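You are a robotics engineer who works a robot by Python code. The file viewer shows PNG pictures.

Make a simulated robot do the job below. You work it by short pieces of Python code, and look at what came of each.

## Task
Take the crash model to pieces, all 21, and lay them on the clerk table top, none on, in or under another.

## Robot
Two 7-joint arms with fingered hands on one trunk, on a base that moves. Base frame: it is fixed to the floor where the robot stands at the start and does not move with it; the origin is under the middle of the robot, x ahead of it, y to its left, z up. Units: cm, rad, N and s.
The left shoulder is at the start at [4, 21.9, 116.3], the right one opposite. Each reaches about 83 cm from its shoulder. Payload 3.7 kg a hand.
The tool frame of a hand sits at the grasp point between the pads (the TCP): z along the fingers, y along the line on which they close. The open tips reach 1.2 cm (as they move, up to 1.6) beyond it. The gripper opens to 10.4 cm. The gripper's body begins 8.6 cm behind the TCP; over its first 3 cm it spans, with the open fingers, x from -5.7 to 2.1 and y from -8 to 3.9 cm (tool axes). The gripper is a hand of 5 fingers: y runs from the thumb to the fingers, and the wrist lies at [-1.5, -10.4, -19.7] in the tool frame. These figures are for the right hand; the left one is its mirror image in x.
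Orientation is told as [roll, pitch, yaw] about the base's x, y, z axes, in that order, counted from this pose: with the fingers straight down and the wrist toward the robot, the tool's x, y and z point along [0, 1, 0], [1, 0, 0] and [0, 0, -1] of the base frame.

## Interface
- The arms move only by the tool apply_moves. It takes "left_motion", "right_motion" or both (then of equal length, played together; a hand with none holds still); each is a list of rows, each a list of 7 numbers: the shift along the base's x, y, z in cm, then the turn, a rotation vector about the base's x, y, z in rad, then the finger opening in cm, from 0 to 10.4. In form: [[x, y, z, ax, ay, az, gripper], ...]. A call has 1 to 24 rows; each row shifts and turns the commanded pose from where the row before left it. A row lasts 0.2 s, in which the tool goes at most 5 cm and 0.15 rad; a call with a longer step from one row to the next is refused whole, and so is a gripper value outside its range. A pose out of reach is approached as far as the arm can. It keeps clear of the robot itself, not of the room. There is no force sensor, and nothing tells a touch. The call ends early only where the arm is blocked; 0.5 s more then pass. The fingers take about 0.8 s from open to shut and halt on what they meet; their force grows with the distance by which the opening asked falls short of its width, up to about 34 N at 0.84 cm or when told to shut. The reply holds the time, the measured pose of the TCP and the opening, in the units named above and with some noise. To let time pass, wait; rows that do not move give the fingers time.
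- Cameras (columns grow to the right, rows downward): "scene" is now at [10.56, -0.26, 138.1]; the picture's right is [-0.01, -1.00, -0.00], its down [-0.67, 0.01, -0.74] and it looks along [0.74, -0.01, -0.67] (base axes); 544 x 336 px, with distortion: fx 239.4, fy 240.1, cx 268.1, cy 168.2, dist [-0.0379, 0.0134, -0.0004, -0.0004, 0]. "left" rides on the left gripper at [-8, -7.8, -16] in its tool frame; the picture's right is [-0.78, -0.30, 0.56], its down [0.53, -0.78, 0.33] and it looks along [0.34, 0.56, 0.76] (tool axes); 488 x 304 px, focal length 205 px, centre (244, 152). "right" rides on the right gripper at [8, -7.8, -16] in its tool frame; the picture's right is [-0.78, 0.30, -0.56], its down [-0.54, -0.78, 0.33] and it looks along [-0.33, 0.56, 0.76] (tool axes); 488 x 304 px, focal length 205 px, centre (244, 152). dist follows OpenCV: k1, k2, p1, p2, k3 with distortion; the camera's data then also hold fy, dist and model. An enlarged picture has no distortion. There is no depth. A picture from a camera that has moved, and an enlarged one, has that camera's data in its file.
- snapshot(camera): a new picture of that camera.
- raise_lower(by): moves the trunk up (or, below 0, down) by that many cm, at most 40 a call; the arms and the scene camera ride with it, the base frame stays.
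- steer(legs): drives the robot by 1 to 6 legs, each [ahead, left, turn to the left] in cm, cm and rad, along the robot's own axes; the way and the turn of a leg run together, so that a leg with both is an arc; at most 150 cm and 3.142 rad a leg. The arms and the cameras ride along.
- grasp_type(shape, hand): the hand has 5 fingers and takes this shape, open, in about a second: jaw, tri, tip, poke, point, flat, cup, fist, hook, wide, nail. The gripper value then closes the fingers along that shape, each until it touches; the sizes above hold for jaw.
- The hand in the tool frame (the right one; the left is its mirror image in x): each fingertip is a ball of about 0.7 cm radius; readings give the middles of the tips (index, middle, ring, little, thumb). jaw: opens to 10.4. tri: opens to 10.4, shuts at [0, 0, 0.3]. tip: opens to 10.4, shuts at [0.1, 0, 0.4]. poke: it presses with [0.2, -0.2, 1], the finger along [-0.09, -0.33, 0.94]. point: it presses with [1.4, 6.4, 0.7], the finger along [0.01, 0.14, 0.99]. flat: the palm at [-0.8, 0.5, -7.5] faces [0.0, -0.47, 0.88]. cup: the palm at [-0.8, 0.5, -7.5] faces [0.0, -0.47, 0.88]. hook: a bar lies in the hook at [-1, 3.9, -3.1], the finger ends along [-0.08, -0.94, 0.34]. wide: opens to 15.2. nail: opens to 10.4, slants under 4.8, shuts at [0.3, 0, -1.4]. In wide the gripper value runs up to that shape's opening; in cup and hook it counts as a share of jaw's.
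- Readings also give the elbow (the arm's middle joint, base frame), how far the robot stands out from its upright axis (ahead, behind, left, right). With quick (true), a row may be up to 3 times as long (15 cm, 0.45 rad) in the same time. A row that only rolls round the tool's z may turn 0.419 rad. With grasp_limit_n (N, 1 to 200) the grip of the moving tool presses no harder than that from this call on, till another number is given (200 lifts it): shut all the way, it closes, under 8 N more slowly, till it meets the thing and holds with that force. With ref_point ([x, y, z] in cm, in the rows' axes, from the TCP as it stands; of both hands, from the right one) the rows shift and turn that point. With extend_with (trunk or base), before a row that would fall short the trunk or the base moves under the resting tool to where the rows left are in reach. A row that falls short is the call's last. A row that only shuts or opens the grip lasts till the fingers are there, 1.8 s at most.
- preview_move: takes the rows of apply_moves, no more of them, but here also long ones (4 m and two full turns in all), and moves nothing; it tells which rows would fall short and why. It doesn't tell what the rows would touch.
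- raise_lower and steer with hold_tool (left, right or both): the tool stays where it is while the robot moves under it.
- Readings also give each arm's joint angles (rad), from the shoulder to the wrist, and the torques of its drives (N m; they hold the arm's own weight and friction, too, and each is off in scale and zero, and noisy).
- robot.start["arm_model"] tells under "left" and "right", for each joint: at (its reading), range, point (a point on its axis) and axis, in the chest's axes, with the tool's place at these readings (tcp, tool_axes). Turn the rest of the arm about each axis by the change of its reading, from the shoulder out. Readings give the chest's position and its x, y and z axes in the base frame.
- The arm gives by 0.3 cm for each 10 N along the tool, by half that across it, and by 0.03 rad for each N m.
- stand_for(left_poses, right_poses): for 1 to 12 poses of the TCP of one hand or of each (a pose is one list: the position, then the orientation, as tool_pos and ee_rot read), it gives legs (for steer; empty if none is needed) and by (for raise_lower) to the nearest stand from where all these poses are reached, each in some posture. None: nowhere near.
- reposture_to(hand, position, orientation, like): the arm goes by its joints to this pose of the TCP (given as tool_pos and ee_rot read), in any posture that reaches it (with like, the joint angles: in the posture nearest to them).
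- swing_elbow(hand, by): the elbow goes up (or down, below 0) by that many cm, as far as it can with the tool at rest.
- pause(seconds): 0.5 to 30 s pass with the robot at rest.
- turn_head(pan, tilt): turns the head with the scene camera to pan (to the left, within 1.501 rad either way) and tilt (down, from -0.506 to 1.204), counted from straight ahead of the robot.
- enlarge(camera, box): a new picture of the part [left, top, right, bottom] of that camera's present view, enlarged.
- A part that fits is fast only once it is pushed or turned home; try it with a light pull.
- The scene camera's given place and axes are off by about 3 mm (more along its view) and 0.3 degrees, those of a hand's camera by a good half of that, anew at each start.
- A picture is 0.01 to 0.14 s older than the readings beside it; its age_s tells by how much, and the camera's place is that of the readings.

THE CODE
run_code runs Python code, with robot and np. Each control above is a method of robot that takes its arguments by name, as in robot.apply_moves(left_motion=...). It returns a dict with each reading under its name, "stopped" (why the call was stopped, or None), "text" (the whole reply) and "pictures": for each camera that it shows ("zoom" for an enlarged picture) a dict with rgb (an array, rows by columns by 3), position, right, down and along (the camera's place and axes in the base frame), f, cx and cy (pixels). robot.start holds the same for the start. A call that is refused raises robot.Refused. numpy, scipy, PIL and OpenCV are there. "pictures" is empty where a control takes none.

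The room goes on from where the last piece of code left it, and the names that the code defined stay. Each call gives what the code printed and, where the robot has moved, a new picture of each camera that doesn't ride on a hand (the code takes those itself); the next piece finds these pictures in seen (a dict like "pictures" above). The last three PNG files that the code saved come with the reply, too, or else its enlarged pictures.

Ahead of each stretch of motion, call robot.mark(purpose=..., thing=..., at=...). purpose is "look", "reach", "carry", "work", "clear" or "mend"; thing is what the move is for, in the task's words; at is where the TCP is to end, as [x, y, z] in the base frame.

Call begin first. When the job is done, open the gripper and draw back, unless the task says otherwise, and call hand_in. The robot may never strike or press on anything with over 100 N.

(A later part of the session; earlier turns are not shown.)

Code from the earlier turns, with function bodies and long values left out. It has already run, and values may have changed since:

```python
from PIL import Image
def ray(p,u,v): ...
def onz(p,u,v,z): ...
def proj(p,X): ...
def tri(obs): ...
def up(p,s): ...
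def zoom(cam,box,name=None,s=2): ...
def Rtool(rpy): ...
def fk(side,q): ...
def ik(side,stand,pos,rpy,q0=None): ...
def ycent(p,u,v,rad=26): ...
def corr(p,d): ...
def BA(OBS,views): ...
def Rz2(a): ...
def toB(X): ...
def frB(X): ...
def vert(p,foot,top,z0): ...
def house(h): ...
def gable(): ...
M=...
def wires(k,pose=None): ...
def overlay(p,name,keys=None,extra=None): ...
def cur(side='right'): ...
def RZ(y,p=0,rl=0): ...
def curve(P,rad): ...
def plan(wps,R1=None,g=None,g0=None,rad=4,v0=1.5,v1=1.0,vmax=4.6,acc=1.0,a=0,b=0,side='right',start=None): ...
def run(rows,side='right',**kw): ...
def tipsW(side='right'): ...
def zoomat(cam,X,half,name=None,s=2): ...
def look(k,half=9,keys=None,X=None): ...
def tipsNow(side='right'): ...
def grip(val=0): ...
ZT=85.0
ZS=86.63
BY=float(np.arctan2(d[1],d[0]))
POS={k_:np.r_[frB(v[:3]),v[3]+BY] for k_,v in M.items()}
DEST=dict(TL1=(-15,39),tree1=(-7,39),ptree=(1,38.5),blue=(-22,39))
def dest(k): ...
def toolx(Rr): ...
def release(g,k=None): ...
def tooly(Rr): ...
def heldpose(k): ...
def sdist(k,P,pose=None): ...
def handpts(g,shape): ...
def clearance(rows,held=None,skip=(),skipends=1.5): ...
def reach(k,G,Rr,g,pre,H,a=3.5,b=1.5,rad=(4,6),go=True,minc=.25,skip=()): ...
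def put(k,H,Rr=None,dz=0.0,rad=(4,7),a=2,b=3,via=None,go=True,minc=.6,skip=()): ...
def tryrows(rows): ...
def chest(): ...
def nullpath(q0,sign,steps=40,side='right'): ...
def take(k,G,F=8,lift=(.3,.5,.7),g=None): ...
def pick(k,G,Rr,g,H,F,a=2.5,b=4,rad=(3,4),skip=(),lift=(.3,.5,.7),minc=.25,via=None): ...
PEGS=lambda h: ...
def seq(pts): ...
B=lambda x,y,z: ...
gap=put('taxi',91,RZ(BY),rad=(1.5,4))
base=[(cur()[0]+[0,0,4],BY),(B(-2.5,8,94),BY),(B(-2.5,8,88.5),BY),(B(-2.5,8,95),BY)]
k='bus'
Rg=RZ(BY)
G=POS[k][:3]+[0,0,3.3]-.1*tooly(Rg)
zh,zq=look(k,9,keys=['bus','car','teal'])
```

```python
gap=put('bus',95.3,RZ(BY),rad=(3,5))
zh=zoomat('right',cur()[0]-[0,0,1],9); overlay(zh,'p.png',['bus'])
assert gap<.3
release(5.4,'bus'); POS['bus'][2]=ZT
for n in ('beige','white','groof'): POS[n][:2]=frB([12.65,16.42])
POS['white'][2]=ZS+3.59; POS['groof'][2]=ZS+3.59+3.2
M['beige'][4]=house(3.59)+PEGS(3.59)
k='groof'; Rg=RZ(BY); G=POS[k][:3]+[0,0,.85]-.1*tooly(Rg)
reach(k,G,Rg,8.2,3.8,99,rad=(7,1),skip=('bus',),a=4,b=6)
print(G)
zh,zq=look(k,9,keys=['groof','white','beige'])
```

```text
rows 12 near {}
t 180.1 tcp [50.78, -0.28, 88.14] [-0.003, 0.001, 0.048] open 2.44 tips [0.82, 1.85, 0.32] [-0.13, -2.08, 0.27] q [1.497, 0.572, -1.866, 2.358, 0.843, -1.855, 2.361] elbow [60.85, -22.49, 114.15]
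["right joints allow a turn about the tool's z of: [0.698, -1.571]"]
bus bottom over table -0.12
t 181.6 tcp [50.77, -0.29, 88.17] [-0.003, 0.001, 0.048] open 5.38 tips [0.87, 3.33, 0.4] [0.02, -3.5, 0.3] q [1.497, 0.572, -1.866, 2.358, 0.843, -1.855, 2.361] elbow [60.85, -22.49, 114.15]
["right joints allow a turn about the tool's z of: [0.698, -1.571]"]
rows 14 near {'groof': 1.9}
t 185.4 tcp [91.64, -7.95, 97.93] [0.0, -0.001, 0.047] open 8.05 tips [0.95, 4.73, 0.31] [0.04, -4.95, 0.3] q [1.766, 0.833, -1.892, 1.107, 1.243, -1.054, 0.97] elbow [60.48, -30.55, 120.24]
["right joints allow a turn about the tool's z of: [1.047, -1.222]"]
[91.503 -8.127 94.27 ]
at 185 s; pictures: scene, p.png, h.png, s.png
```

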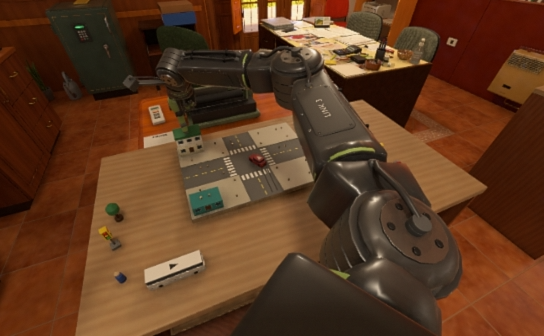

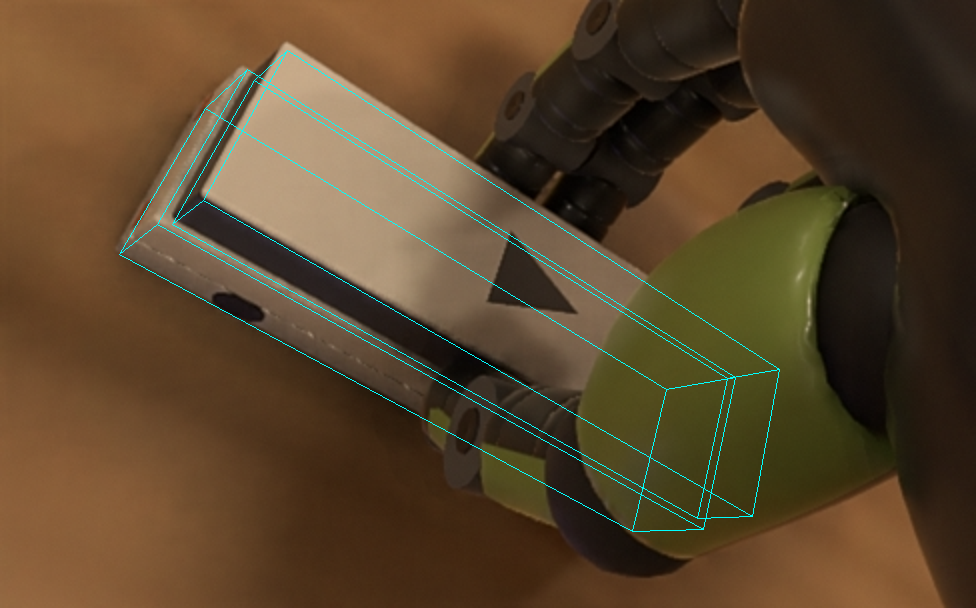

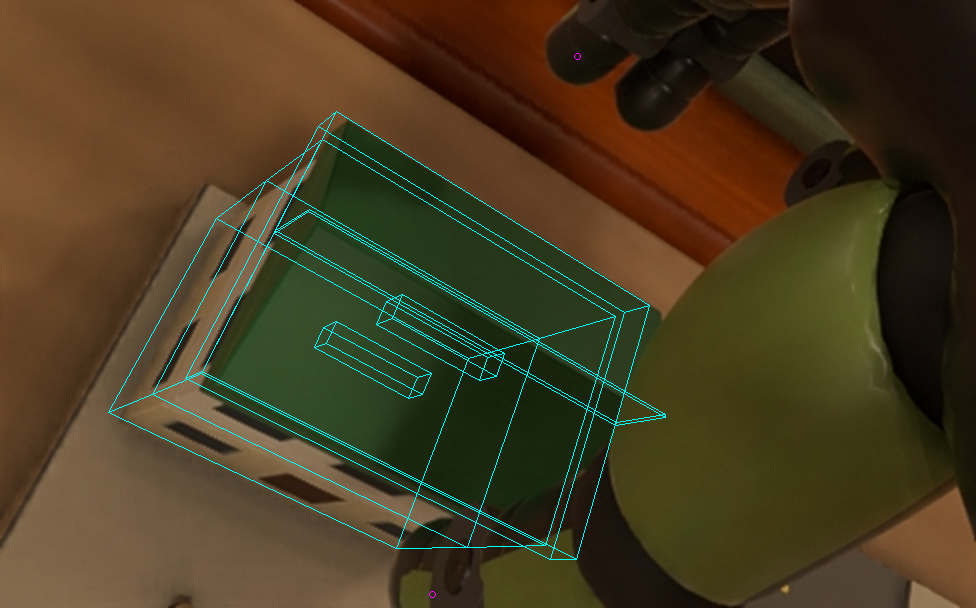

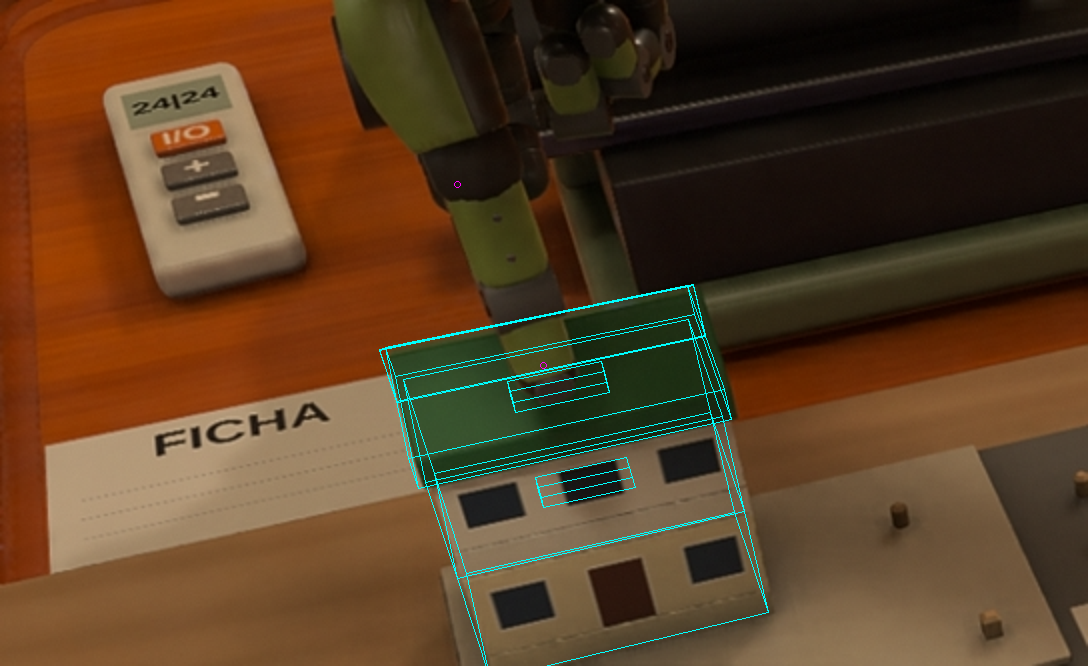

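```python
print(onz(zh,348,120,POS['groof'][2]+.95),onz(zh,124,416,ZS))
for n in ('beige','white','groof'): POS[n][:2]=frB([12.66,16.16])
G=POS[k][:3]+[0,0,.85]-.1*tooly(Rg)
take(k,G,12); POS[k]=heldpose(k)
zh,zq=look(k,9,keys=['groof','white','beige'])
DEST.update(groof=(10.5,27.5),white=(1,27.5),beige=(-8.7,27.5),teal=(-18.4,27.5))
put('groof',97,RZ(BY),dz=.25,rad=(1,4),go=False)
```

```text
[94.134 -4.182 94.37 ] [88.956 -4.721 86.63 ]
near {'white': 1.5, 'groof': 1.0}
t 187.8 tcp [91.62, -8.48, 94.41] [0.0, -0.001, 0.047] open 5.29 tips [0.75, 3.08, 0.36] [0.05, -3.79, 0.35] q [1.698, 0.846, -1.894, 1.121, 1.201, -0.997, 1.014] elbow [60.36, -31.29, 118.99]
["right joints allow a turn about the tool's z of: [1.047, -1.222]"]
[[0.75, 3.08, 0.36], [-0.85, 3.07, 0.33], [-2.56, -0.73, -5.6], [-3.59, -0.77, -6.25], [0.05, -3.79, 0.35]]
t 188.8 tcp [91.56, -8.43, 95.85] [0.0, -0.001, 0.047] open 4.92 tips [0.84, 3.01, 0.44] [-0.05, -3.62, 0.27] q [1.766, 0.846, -1.948, 1.133, 1.246, -1.009, 1.004] elbow [60.18, -30.88, 119.78]
["right joints allow a turn about the tool's z of: [1.047, -1.222]"]
[[0.84, 3.01, 0.44], [-0.9, 3.02, 0.45], [-2.53, -0.64, -6.31], [-3.56, -0.74, -6.91], [-0.05, -3.62, 0.27]]
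rows 8 near {'beige': 1.8, 'white': 1.8}
at 189 s; pictures: scene, h.png, s.png
```

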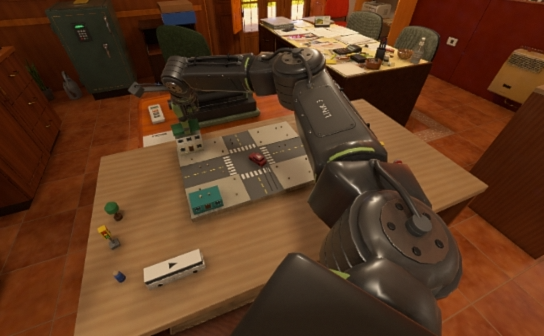

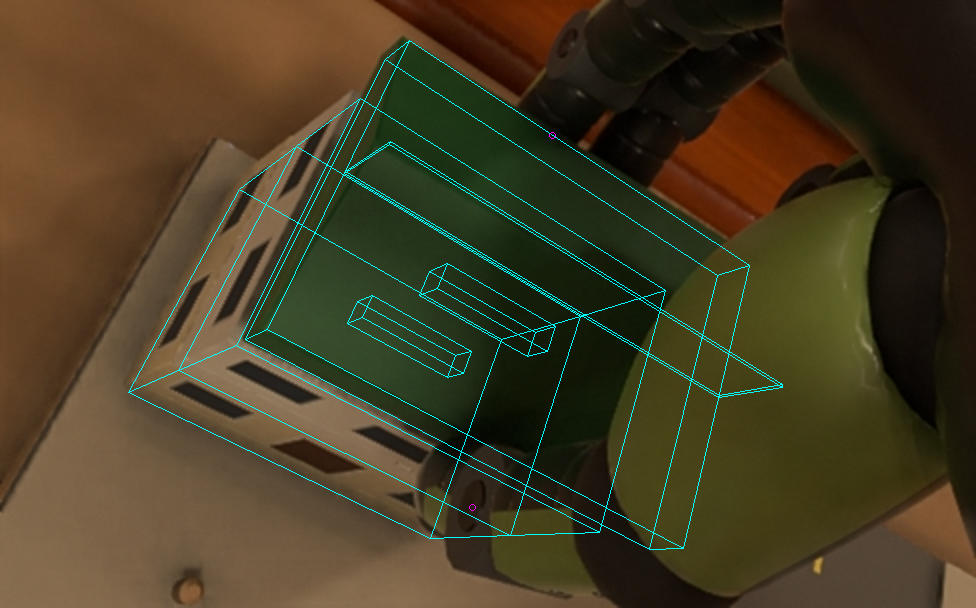

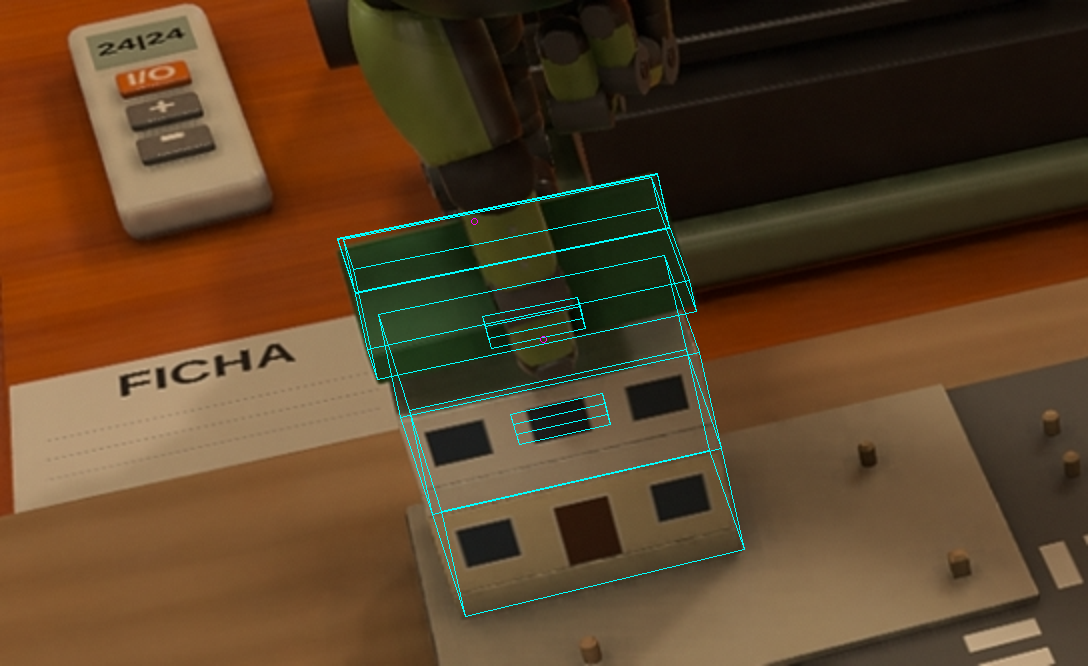

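```python
DEST.update(groof=(10.5,28.2),white=(.7,28),beige=(-9,28),teal=(-18.7,28))
gap=put('groof',97.3,RZ(BY),dz=.18,rad=(1,3))
zh=zoomat('right',cur()[0]-[0,0,1],9); overlay(zh,'p.png',['groof'])
assert gap<.5
release(7.6,'groof'); POS['groof'][2]=ZT
k='white'; Rg=RZ(BY); G=POS[k][:3]+[0,0,2.45]-.15*tooly(Rg)
pick(k,G,Rg,7.6,96.5,14,rad=(4,2.5),skip=('groof',))
zh,zq=look(k,9,keys=['white','beige'])
put('white',96,RZ(BY),rad=(1.5,4),go=False)
```

```text
rows 9 near {'white': 1.8}
t 191.5 tcp [88.82, 3.46, 86.33] [0.0, -0.003, 0.047] open 4.91 tips [0.84, 3.01, 0.44] [-0.05, -3.62, 0.27] q [1.55, 0.513, -1.955, 0.897, 1.169, -0.925, 1.222] elbow [60.39, -20.68, 114.83]
["right joints allow a turn about the tool's z of: [0.524, -1.047]"]
groof bottom over table 0.34
t 193.0 tcp [88.89, 3.45, 86.1] [0.0, -0.001, 0.047] open 7.52 tips [0.93, 4.53, 0.35] [0.0, -4.56, 0.27] q [1.55, 0.511, -1.955, 0.895, 1.171, -0.925, 1.22] elbow [60.39, -20.68, 114.83]
["right joints allow a turn about the tool's z of: [0.524, -1.047]"]
rows 9 near {'white': 1.1}
t 196.7 tcp [91.36, -8.38, 92.67] [0.002, -0.002, 0.054] open 4.76 tips [0.84, 2.94, 0.39] [-0.04, -3.27, 0.29] q [1.707, 0.843, -1.946, 1.127, 1.211, -0.958, 1.035] elbow [60.22, -31.1, 118.36]
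["right joints allow a turn about the tool's z of: [1.047, -1.222]"]
[[0.84, 2.94, 0.39], [-0.71, 3.0, 0.34], [-2.51, -0.75, -5.6], [-3.69, -0.75, -6.34], [-0.04, -3.27, 0.29]] err [-0.12  0.01  0.  ]
t 197.9 tcp [91.5, -8.33, 94.25] [0.002, -0.002, 0.054] open 4.58 tips [0.88, 2.86, 0.45] [-0.04, -3.27, 0.29] q [1.731, 0.848, -1.932, 1.134, 1.222, -0.99, 1.014] elbow [60.37, -30.99, 118.69]
["right joints allow a turn about the tool's z of: [1.047, -1.222]"]
[[0.88, 2.86, 0.45], [-0.91, 2.91, 0.4], [-2.51, -0.63, -6.48], [-3.67, -0.69, -6.98], [-0.04, -3.27, 0.29]]
rows 9 near {}
at 198 s; pictures: scene, p.png, h.png, s.png
```

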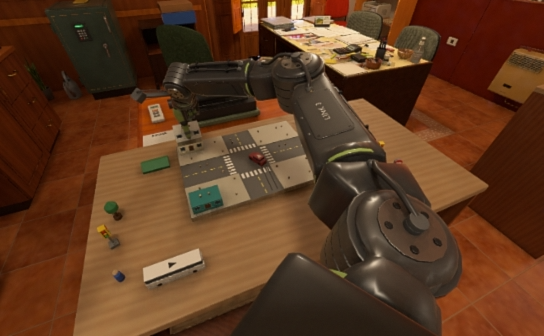

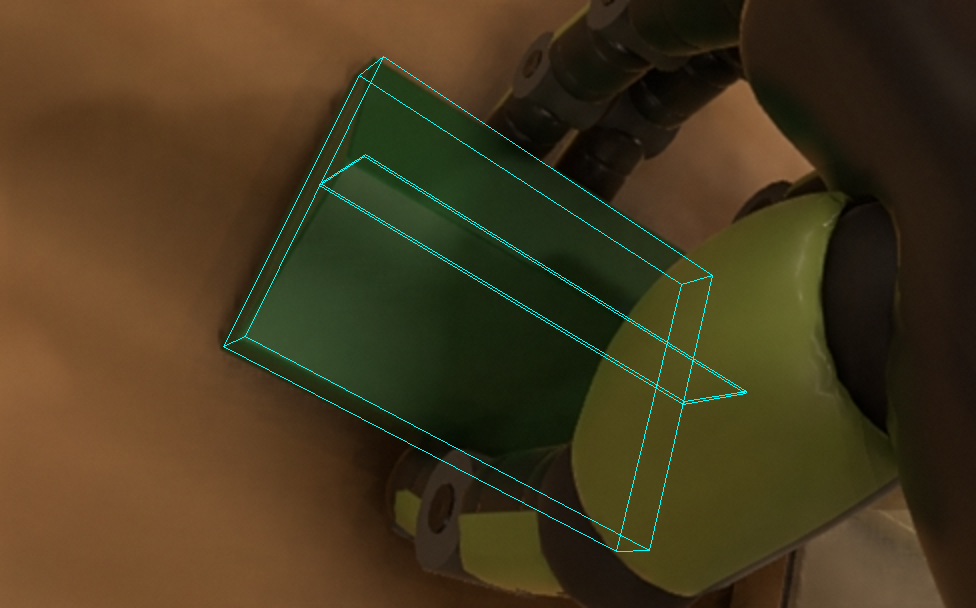

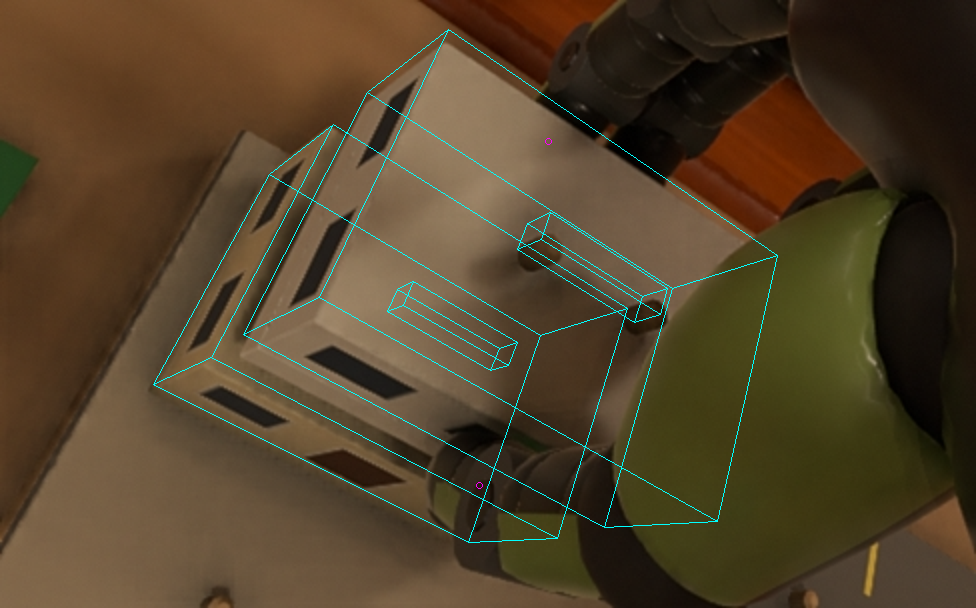

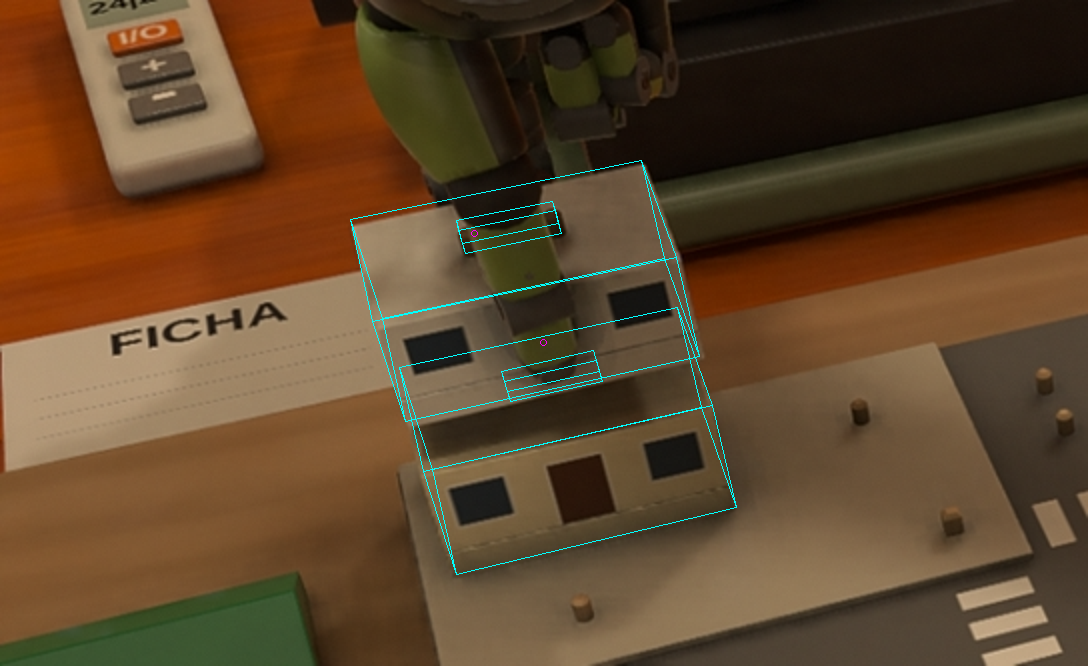

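```python
gap=put('white',95.5,RZ(BY),rad=(1.2,4),dz=-.05)
zh=zoomat('right',cur()[0]-[0,0,1],9); overlay(zh,'p.png',['white'])
assert gap<.35
release(7.4,'white'); POS['white'][2]=ZT
k='beige'; Rg=RZ(BY); G=POS[k][:3]+[0,0,2.8]-.15*tooly(Rg)
pick(k,G,Rg,7.6,93.5,14,rad=(3,2.5),skip=('white',))
zh,zq=look(k,9,keys=['beige'])
put('beige',94.5,RZ(BY),rad=(2,4),go=False)
```

```text
rows 9 near {}
t 200.1 tcp [78.65, 2.49, 87.45] [0.0, 0.0, 0.054] open 4.58 tips [0.88, 2.86, 0.45] [0.06, -3.21, 0.34] q [1.672, 0.691, -2.005, 1.501, 0.979, -1.14, 1.607] elbow [60.93, -26.26, 117.41]
["right joints allow a turn about the tool's z of: [1.396, -0.873]"]
white bottom over table -0.0
t 201.6 tcp [78.64, 2.44, 87.42] [0.002, 0.0, 0.054] open 7.46 tips [0.95, 4.41, 0.4] [-0.16, -4.51, 0.32] q [1.67, 0.693, -2.005, 1.501, 0.979, -1.138, 1.607] elbow [61.05, -26.28, 117.45]
["right joints allow a turn about the tool's z of: [1.396, -0.873]"]
rows 9 near {'beige': 1.0}
t 205.7 tcp [91.47, -8.11, 89.47] [-0.001, 0.002, 0.049] open 4.59 tips [0.81, 2.87, 0.43] [-0.01, -3.19, 0.19] q [1.656, 0.815, -1.984, 1.096, 1.204, -0.895, 1.082] elbow [60.51, -29.79, 117.28]
["right joints allow a turn about the tool's z of: [0.873, -1.222]"]
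[[0.81, 2.87, 0.43], [-0.88, 2.91, 0.39], [-2.47, -0.72, -5.92], [-3.56, -0.66, -6.66], [-0.01, -3.19, 0.19]] err [-0.01  0.28  0.04]
t 206.8 tcp [91.46, -8.13, 90.81] [-0.003, 0.002, 0.047] open 4.59 tips [0.81, 2.87, 0.43] [0.06, -3.26, 0.31] q [1.679, 0.822, -1.972, 1.101, 1.213, -0.923, 1.061] elbow [60.83, -30.45, 117.58]
["right joints allow a turn about the tool's z of: [1.047, -1.047]"]
[[0.81, 2.87, 0.43], [-0.88, 2.91, 0.39], [-2.51, -0.58, -6.47], [-3.74, -0.54, -6.97], [0.06, -3.26, 0.31]]
rows 11 near {}
at 207 s; pictures: scene, p.png, h.png, s.png
```

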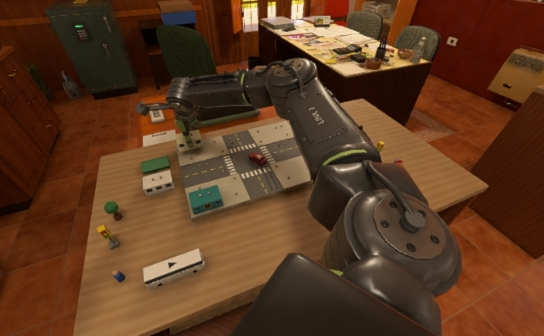

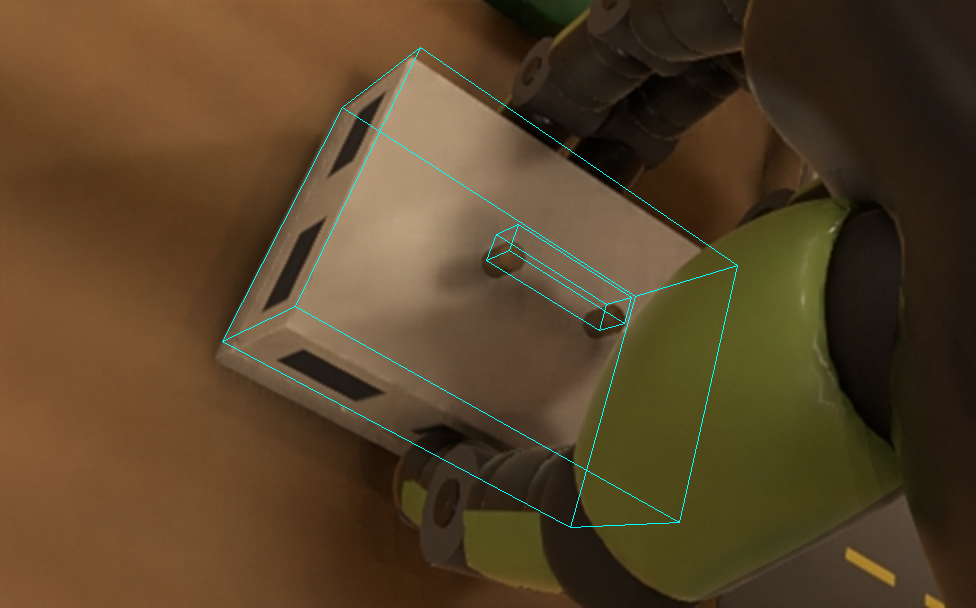

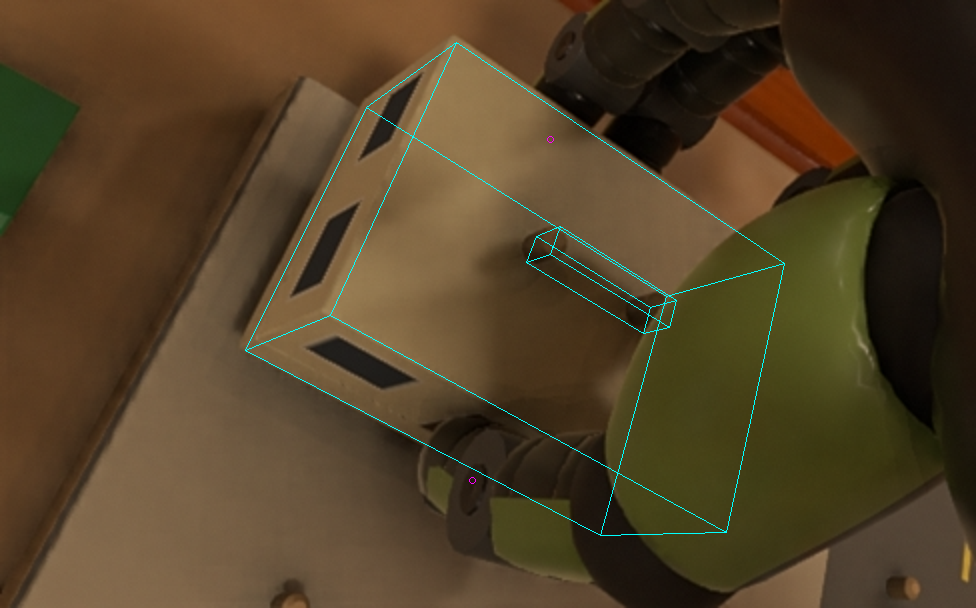

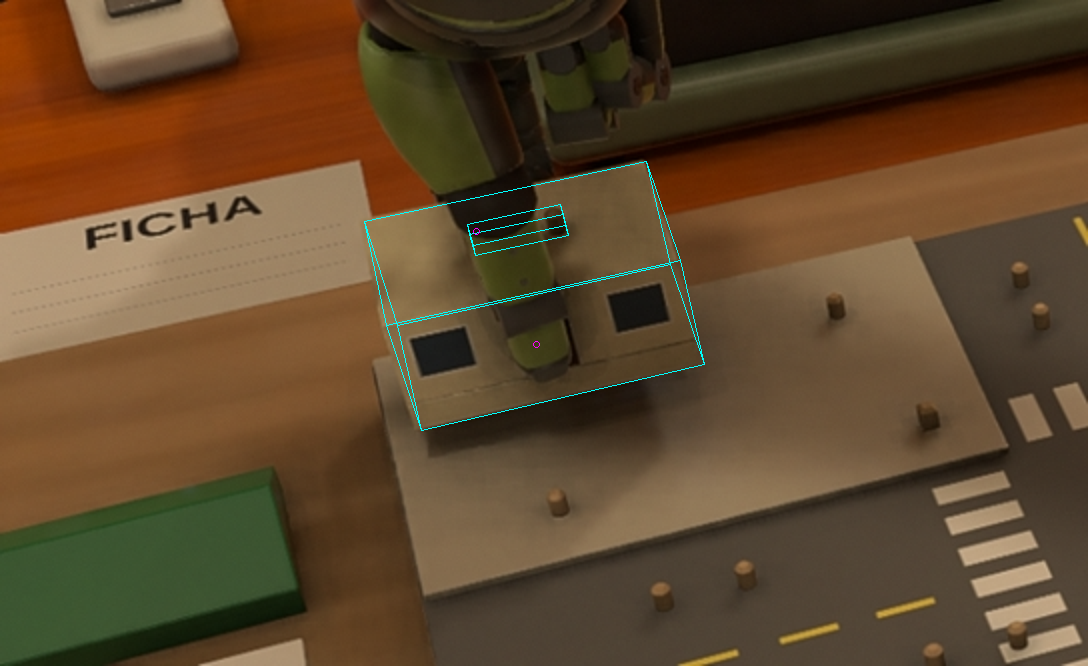

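```python
gap=put('beige',94.3,RZ(BY),rad=(2,4),dz=0)
zh=zoomat('right',cur()[0]-[0,0,1],9); overlay(zh,'p.png',['beige'])
assert gap<.35
release(7.4,'beige'); POS['beige'][2]=ZT
k='teal'; Rg=RZ(BY); G=POS[k][:3]+[0,0,2.3]-.15*tooly(Rg)
pick(k,G,Rg,7.6,93,14,rad=(3,2.5),skip=('beige',))
zh,zq=look(k,9,keys=['teal'])
put('teal',92,RZ(BY),rad=(1,3),go=False)
```

```text
rows 11 near {}
t 209.4 tcp [69.22, 2.59, 87.9] [-0.003, 0.002, 0.047] open 4.5 tips [0.81, 2.87, 0.43] [-0.15, -3.24, 0.31] q [1.698, 0.71, -2.021, 1.85, 0.901, -1.335, 1.89] elbow [60.86, -26.77, 118.58]
["right joints allow a turn about the tool's z of: [1.745, -1.047]"]
beige bottom over table 0.06
t 210.9 tcp [69.27, 2.27, 87.93] [-0.003, 0.002, 0.047] open 7.47 tips [0.91, 4.38, 0.43] [-0.03, -4.47, 0.28] q [1.698, 0.71, -2.021, 1.85, 0.902, -1.335, 1.888] elbow [60.85, -26.94, 118.61]
["right joints allow a turn about the tool's z of: [1.745, -1.047]"]
rows 8 near {'teal': 1.1, 'white': 1.4}
t 215.0 tcp [66.36, -9.38, 88.82] [0.0, 0.002, 0.057] open 4.52 tips [0.92, 2.93, 0.37] [-0.04, -3.34, 0.34] q [1.815, 1.101, -2.126, 2.218, 0.792, -1.358, 1.847] elbow [58.14, -38.86, 118.57]
["right joints allow a turn about the tool's z of: [1.396, -4.363]"]
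[[0.92, 2.93, 0.37], [-0.74, 2.75, 0.43], [-2.5, -0.71, -5.93], [-3.61, -0.8, -6.58], [-0.04, -3.34, 0.34]] err [ 0.13  0.19 -0.11]
t 216.1 tcp [66.22, -9.26, 90.32] [0.0, 0.002, 0.057] open 4.41 tips [0.79, 2.77, 0.42] [-0.04, -3.34, 0.34] q [1.847, 1.115, -2.101, 2.234, 0.833, -1.384, 1.817] elbow [57.72, -39.35, 119.02]
["right joints allow a turn about the tool's z of: [1.396, -4.363]"]
[[0.79, 2.77, 0.42], [-0.89, 2.8, 0.38], [-2.39, -0.53, -6.41], [-3.72, -0.5, -7.01], [-0.04, -3.34, 0.34]]
rows 8 near {'beige': 1.4}
at 216 s; pictures: scene, p.png, h.png, s.png
```

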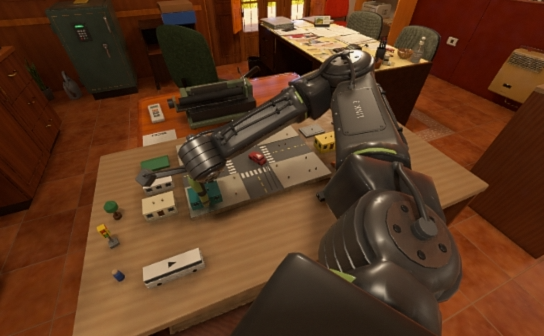

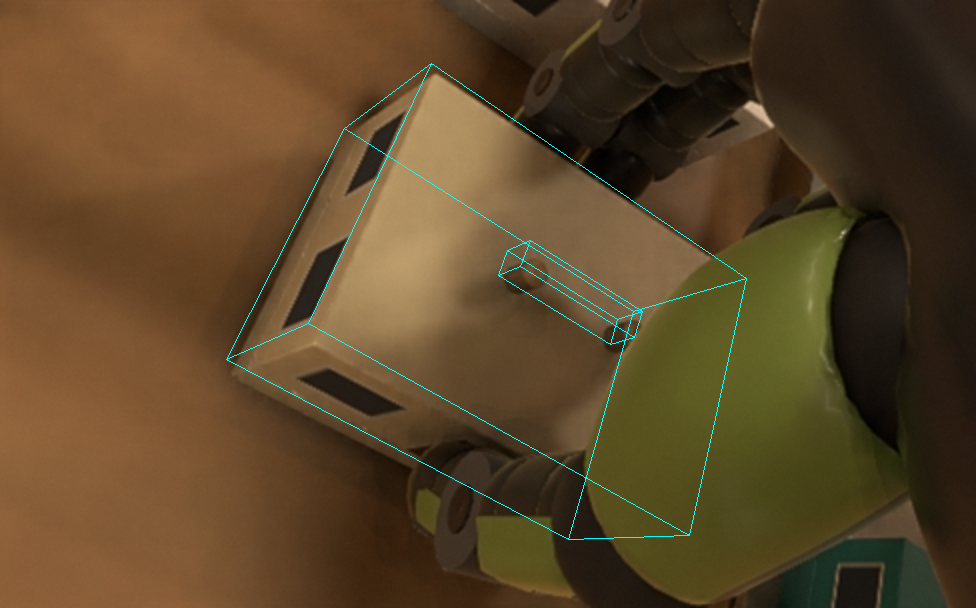

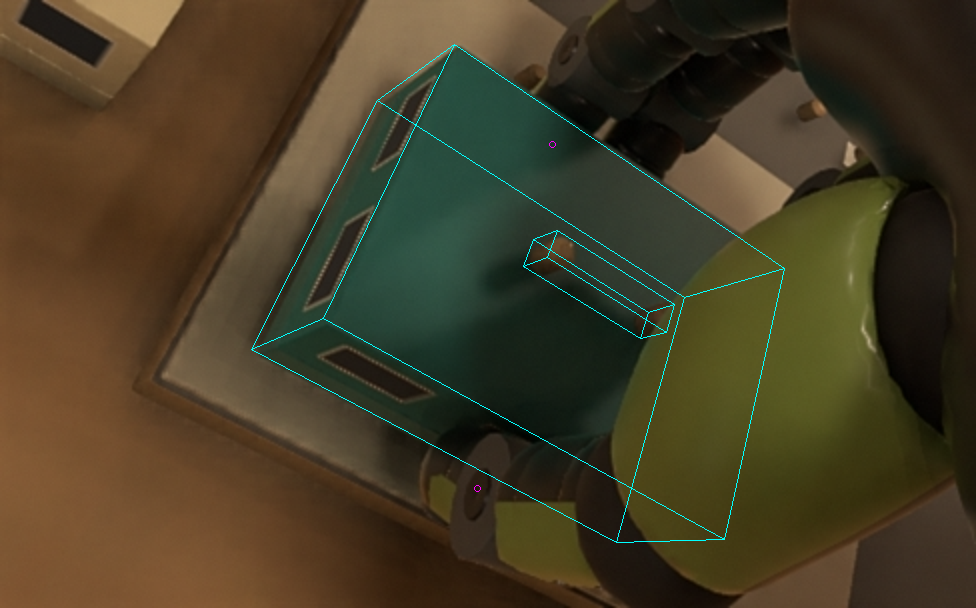

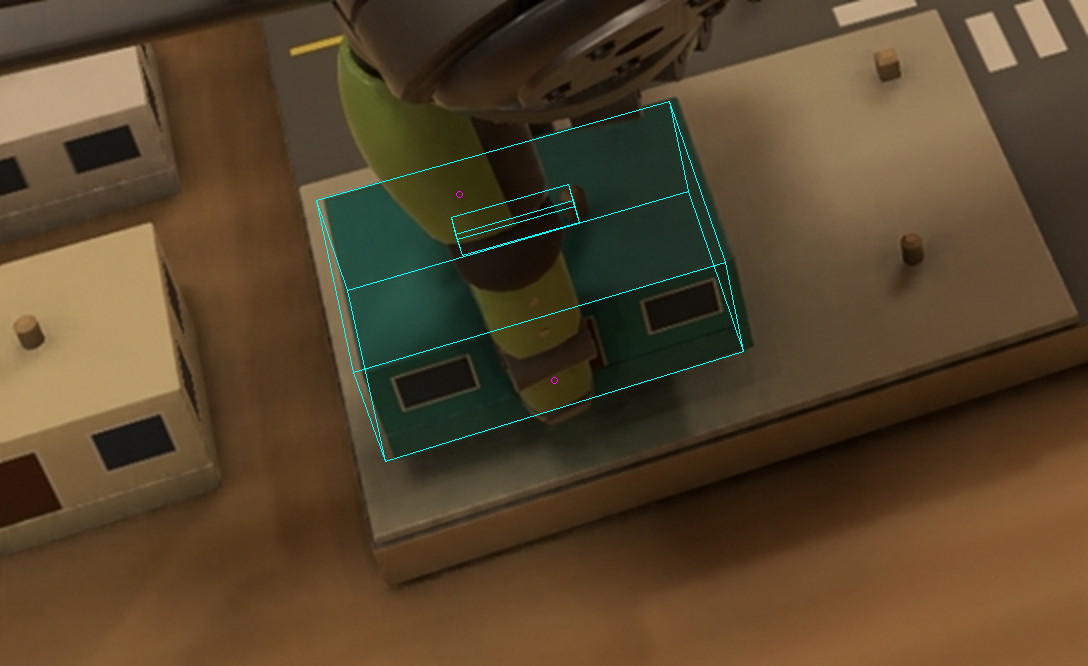

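```python
DEST['teal']=(-19,28)
gap=put('teal',92,RZ(BY),rad=(1,3),dz=0)
zh=zoomat('right',cur()[0]-[0,0,1],9); overlay(zh,'p.png',['teal'])
assert gap<.35
release(7.0,'teal'); POS['teal'][2]=ZT
k='car'; Rg=RZ(POS[k][3]); G=POS[k][:3]+[0,0,1.55]-.1*tooly(Rg)
pick(k,G,Rg,4.8,92.5,10,rad=(3,3),skip=('teal',),a=5,b=5)
zh,zq=look(k,8,keys=['car'])
DEST['car']=(-29,-16.5)
for yw in (BY,-.4,-.8):
    try: put('car',92,RZ(yw),rad=(2,3),go=False); print(yw,'ok')
    except RuntimeError as e: print(yw,e)
```

```text
rows 8 near {'beige': 1.4}
t 218.2 tcp [59.48, 1.91, 87.46] [0.0, 0.001, 0.05] open 4.41 tips [0.79, 2.77, 0.42] [-0.04, -3.34, 0.34] q [1.681, 0.635, -2.032, 2.124, 0.871, -1.536, 2.18] elbow [60.81, -24.43, 118.34]
["right joints allow a turn about the tool's z of: [1.222, -1.396]"]
teal bottom over table 0.27
t 219.5 tcp [59.46, 1.88, 87.48] [0.0, 0.001, 0.048] open 7.19 tips [0.9, 4.21, 0.41] [0.06, -4.3, 0.32] q [1.681, 0.635, -2.03, 2.126, 0.871, -1.536, 2.18] elbow [60.78, -24.53, 118.41]
["right joints allow a turn about the tool's z of: [1.222, -1.396]"]
rows 14 near {'beige': 1.4, 'bus': 1.3, 'car': 1.1}
t 224.8 tcp [78.39, -27.55, 88.04] [0.001, -0.007, -1.08] open 2.05 tips [0.78, 1.59, 0.41] [-0.04, -1.87, 0.32] q [1.754, 1.206, -2.086, 1.674, 1.061, -1.607, 2.225] elbow [56.61, -41.69, 117.91]
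["right joints allow a turn about the tool's z of: [1.396, -4.363]"]
[[0.78, 1.59, 0.41], [-0.78, 1.59, 0.38], [-2.44, -0.73, -6.07], [-3.53, -0.77, -6.74], [-0.04, -1.87, 0.32]] err [ 0.03 -0.01  0.11]
t 225.9 tcp [78.35, -27.49, 89.4] [0.001, -0.007, -1.08] open 2.01 tips [0.78, 1.59, 0.41] [-0.04, -1.87, 0.32] q [1.78, 1.22, -2.068, 1.686, 1.066, -1.641, 2.201] elbow [56.16, -42.21, 117.77]
["right joints allow a turn about the tool's z of: [1.396, -4.363]"]
[[0.78, 1.59, 0.41], [-0.78, 1.59, 0.38], [-2.49, -0.56, -6.48], [-3.77, -0.62, -7.04], [-0.04, -1.87, 0.32]]
rows 13 near {}
right hand would fall short: row 9 (row 9: joint 4 at its end (1 is at the shoulder); short by 3.7 cm and 0.122 rad; another posture of the arm reaches the last pose; with extend_with the robot looks for a place from which the rows are in reach)
right fingertips at the last pose, as now bent (base frame): [[53.2, -42.1, 86.2], [53.2, -43.7, 86.2], [51.2, -45.5, 93.1], [51.2, -46.7, 93.5], [49.8, -43.0, 86.3]]
0.05032638196290665 reach
rows 12 near {}
right hand would fall short: row 7, 8, 9 (row 7: joint 4 at its end (1 is at the shoulder); short by 1.0 cm and 0.017 rad; the last pose is in reach with the trunk moved by 5.0 cm; with extend_with the robot looks for a place from which the rows are in reach)
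right fingertips at the last pose, as now bent (base frame): [[53.4, -42.8, 86.2], [52.7, -44.3, 86.2], [50.2, -45.0, 93.1], [49.6, -46.1, 93.6], [49.9, -42.2, 86.3]]
-0.4 reach
rows 12 near {}
right hand would fall short: row 8, 9 (row 8: joint 4 at its end (1 is at the shoulder); short by 4.1 cm and 0.035 rad; the last pose is in reach with the trunk moved by 5.0 cm; with extend_with the robot looks for a place from which the rows are in reach)
right fingertips at the last pose, as now bent (base frame): [[53.3, -43.5, 86.2], [52.1, -44.6, 86.2], [49.5, -44.3, 93.1], [48.5, -45.0, 93.6], [50.4, -41.6, 86.3]]
-0.8 reach
at 226 s; pictures: scene, p.png, h.png, s.png
```

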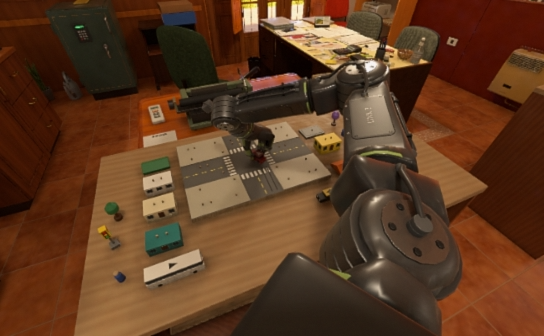

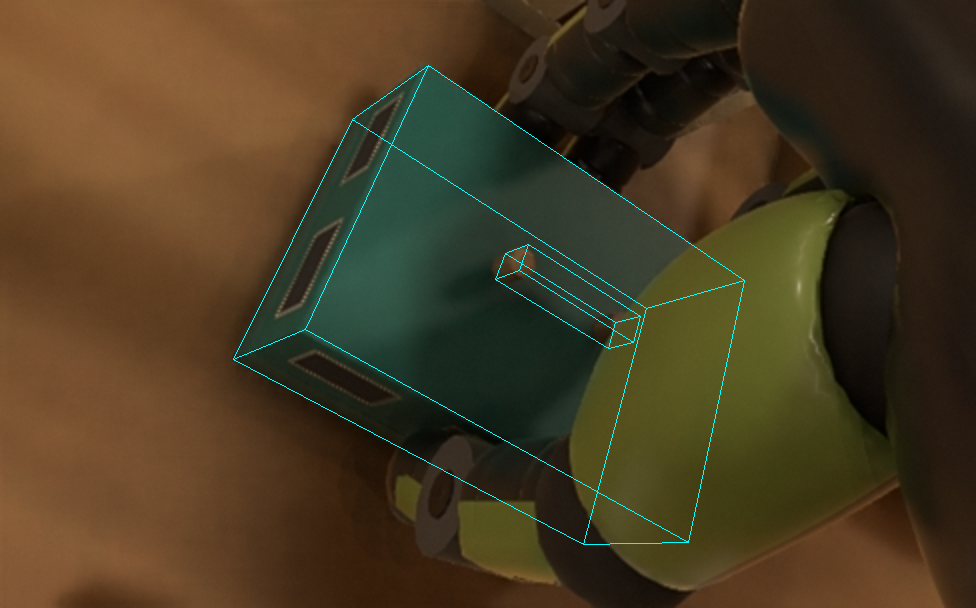

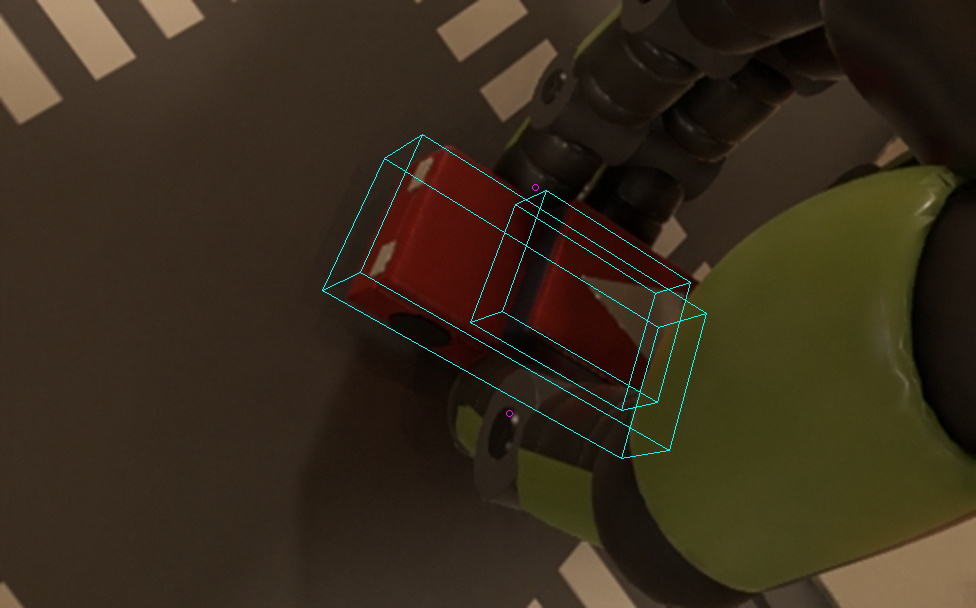

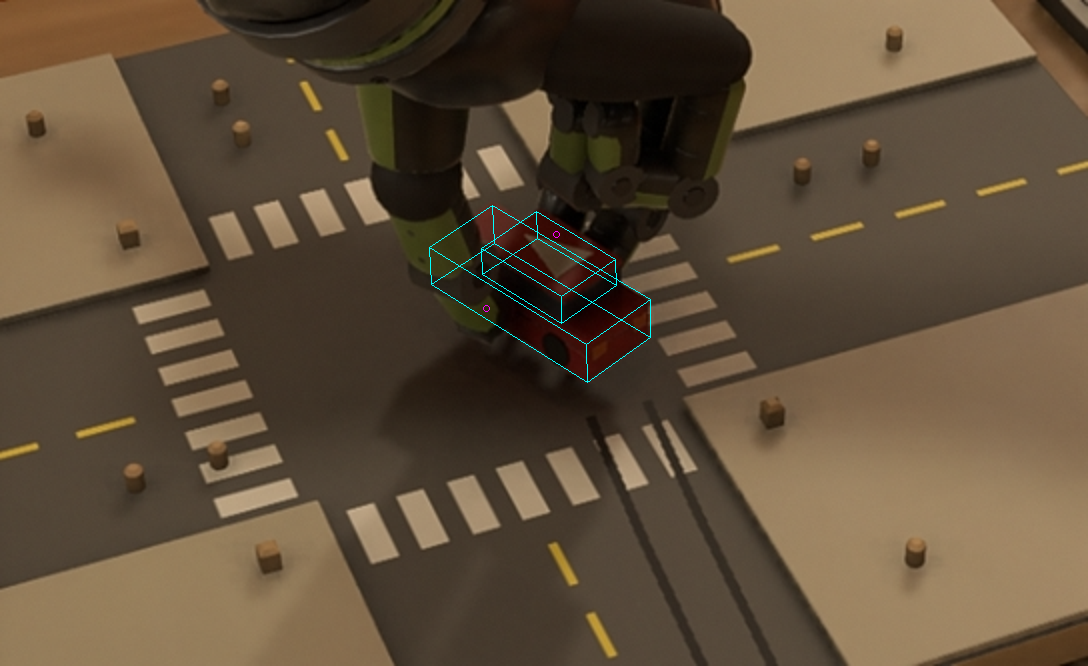

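```python
ok=None
for D_,yw in [((-22,-6),-1.08),((-21.5,-6),-1.3),((-21.5,-5),-1.52)]:
    DEST['car']=D_
    try: put('car',91,RZ(yw),rad=(1.5,3),go=False); ok=(D_,yw); print(ok); break
    except RuntimeError as e: print(D_,e)
assert ok
gap=put('car',91,RZ(ok[1]),rad=(1.5,3),dz=-.05)
zh,zq=look(k,8,keys=['car','taxi'])
```

```text
rows 9 near {}
((-22, -6), -1.08)
rows 9 near {}
t 228.0 tcp [58.1, -32.2, 86.66] [-0.001, 0.001, -1.087] open 2.01 tips [0.78, 1.59, 0.41] [-0.04, -1.87, 0.32] q [1.641, 1.62, -2.098, 2.449, 0.869, -1.84, 2.585] elbow [47.89, -51.19, 115.27]
["right joints allow a turn about the tool's z of: [0.349, -0.175]"]
car bottom over table -0.0
at 228 s; pictures: scene, h.png, s.png
```

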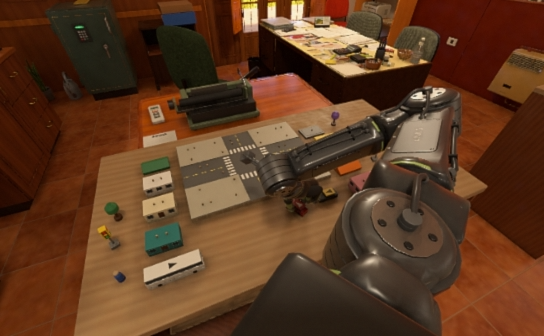

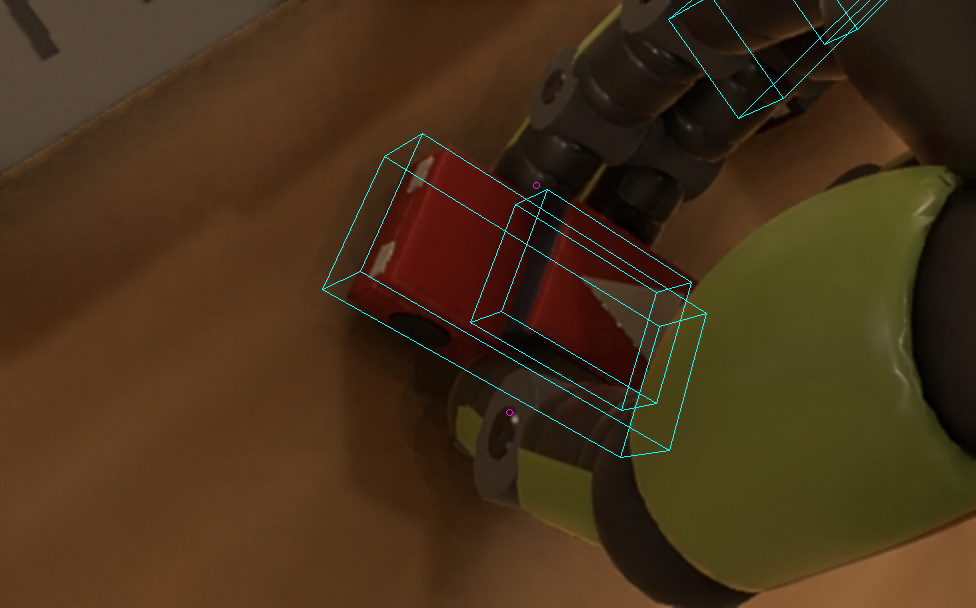

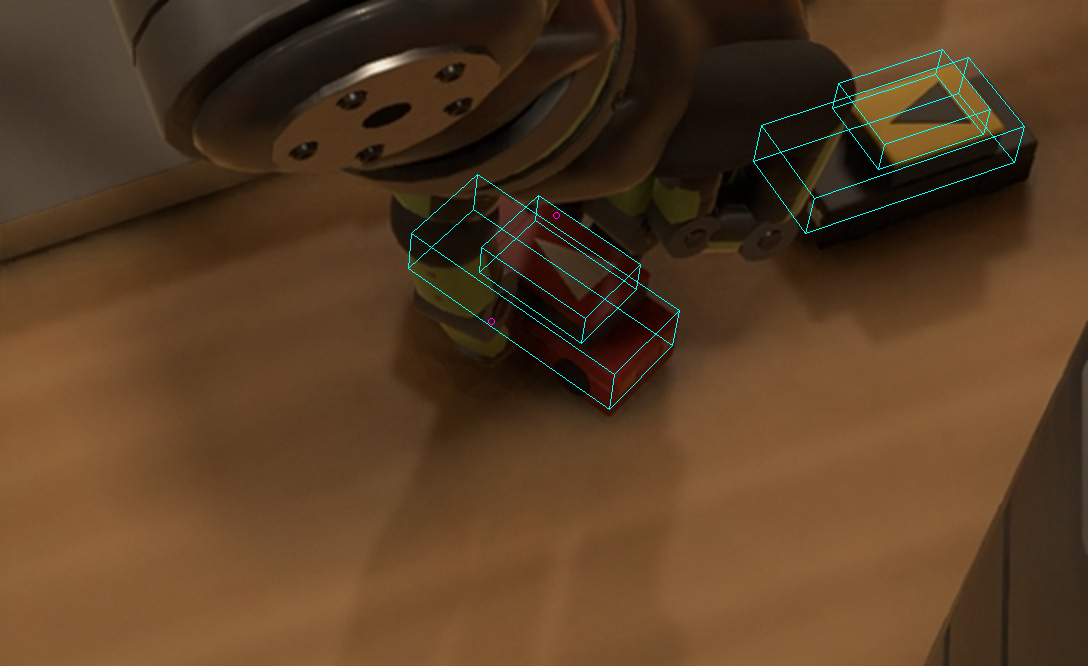

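```python
release(4.6,'car'); POS['car'][2]=ZT
p=cur()[0]; done=False
for E,yw in [([66,-64,106],-.6),([68,-60,106],-.6),([70,-50,106],-.6),([70,-35,106],-.8)]:
    rows=plan([p+[.3,0,4],[p[0]+7,p[1]-8,99],E],RZ(yw),g=10.4,rad=[2,8],v0=1.8,v1=1.5,a=5,b=0)
    t=tryrows(rows); c=clearance(rows,skip=('car',)); print(E,t,c)
    if 'every row' in t[1] and not c:
        robot.mark(purpose='clear',thing='crash model',at=E); run(rows); done=True; break
z=zoom('scene',[70,90,430,310],'all.png',3)
pr=robot.snapshot(camera='right')['pictures']['right']; Image.fromarray(up(pr,2.5)['rgb']).save('r.png')
```

```text
t 230.1 tcp [58.05, -32.12, 86.54] [-0.001, 0.002, -1.087] open 4.66 tips [0.91, 2.97, 0.46] [0.06, -3.1, 0.28] q [1.641, 1.614, -2.098, 2.445, 0.873, -1.84, 2.585] elbow [47.71, -51.37, 115.33]
["right joints allow a turn about the tool's z of: [0.349, -0.175]"]
[66, -64, 106] (12, 'every row is in reach') {}
t 233.6 tcp [65.89, -63.85, 106.0] [0.001, 0.002, -0.599] open 9.81 tips [0.9, 5.5, 0.41] [0.03, -5.89, 0.17] q [1.728, 2.227, -1.267, 1.651, 1.152, -1.456, 0.545] elbow [29.85, -57.29, 113.64]
["right joints allow a turn about the tool's z of: [2.443, -1.745]"]
at 235 s; pictures: scene, all.png, r.png
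```

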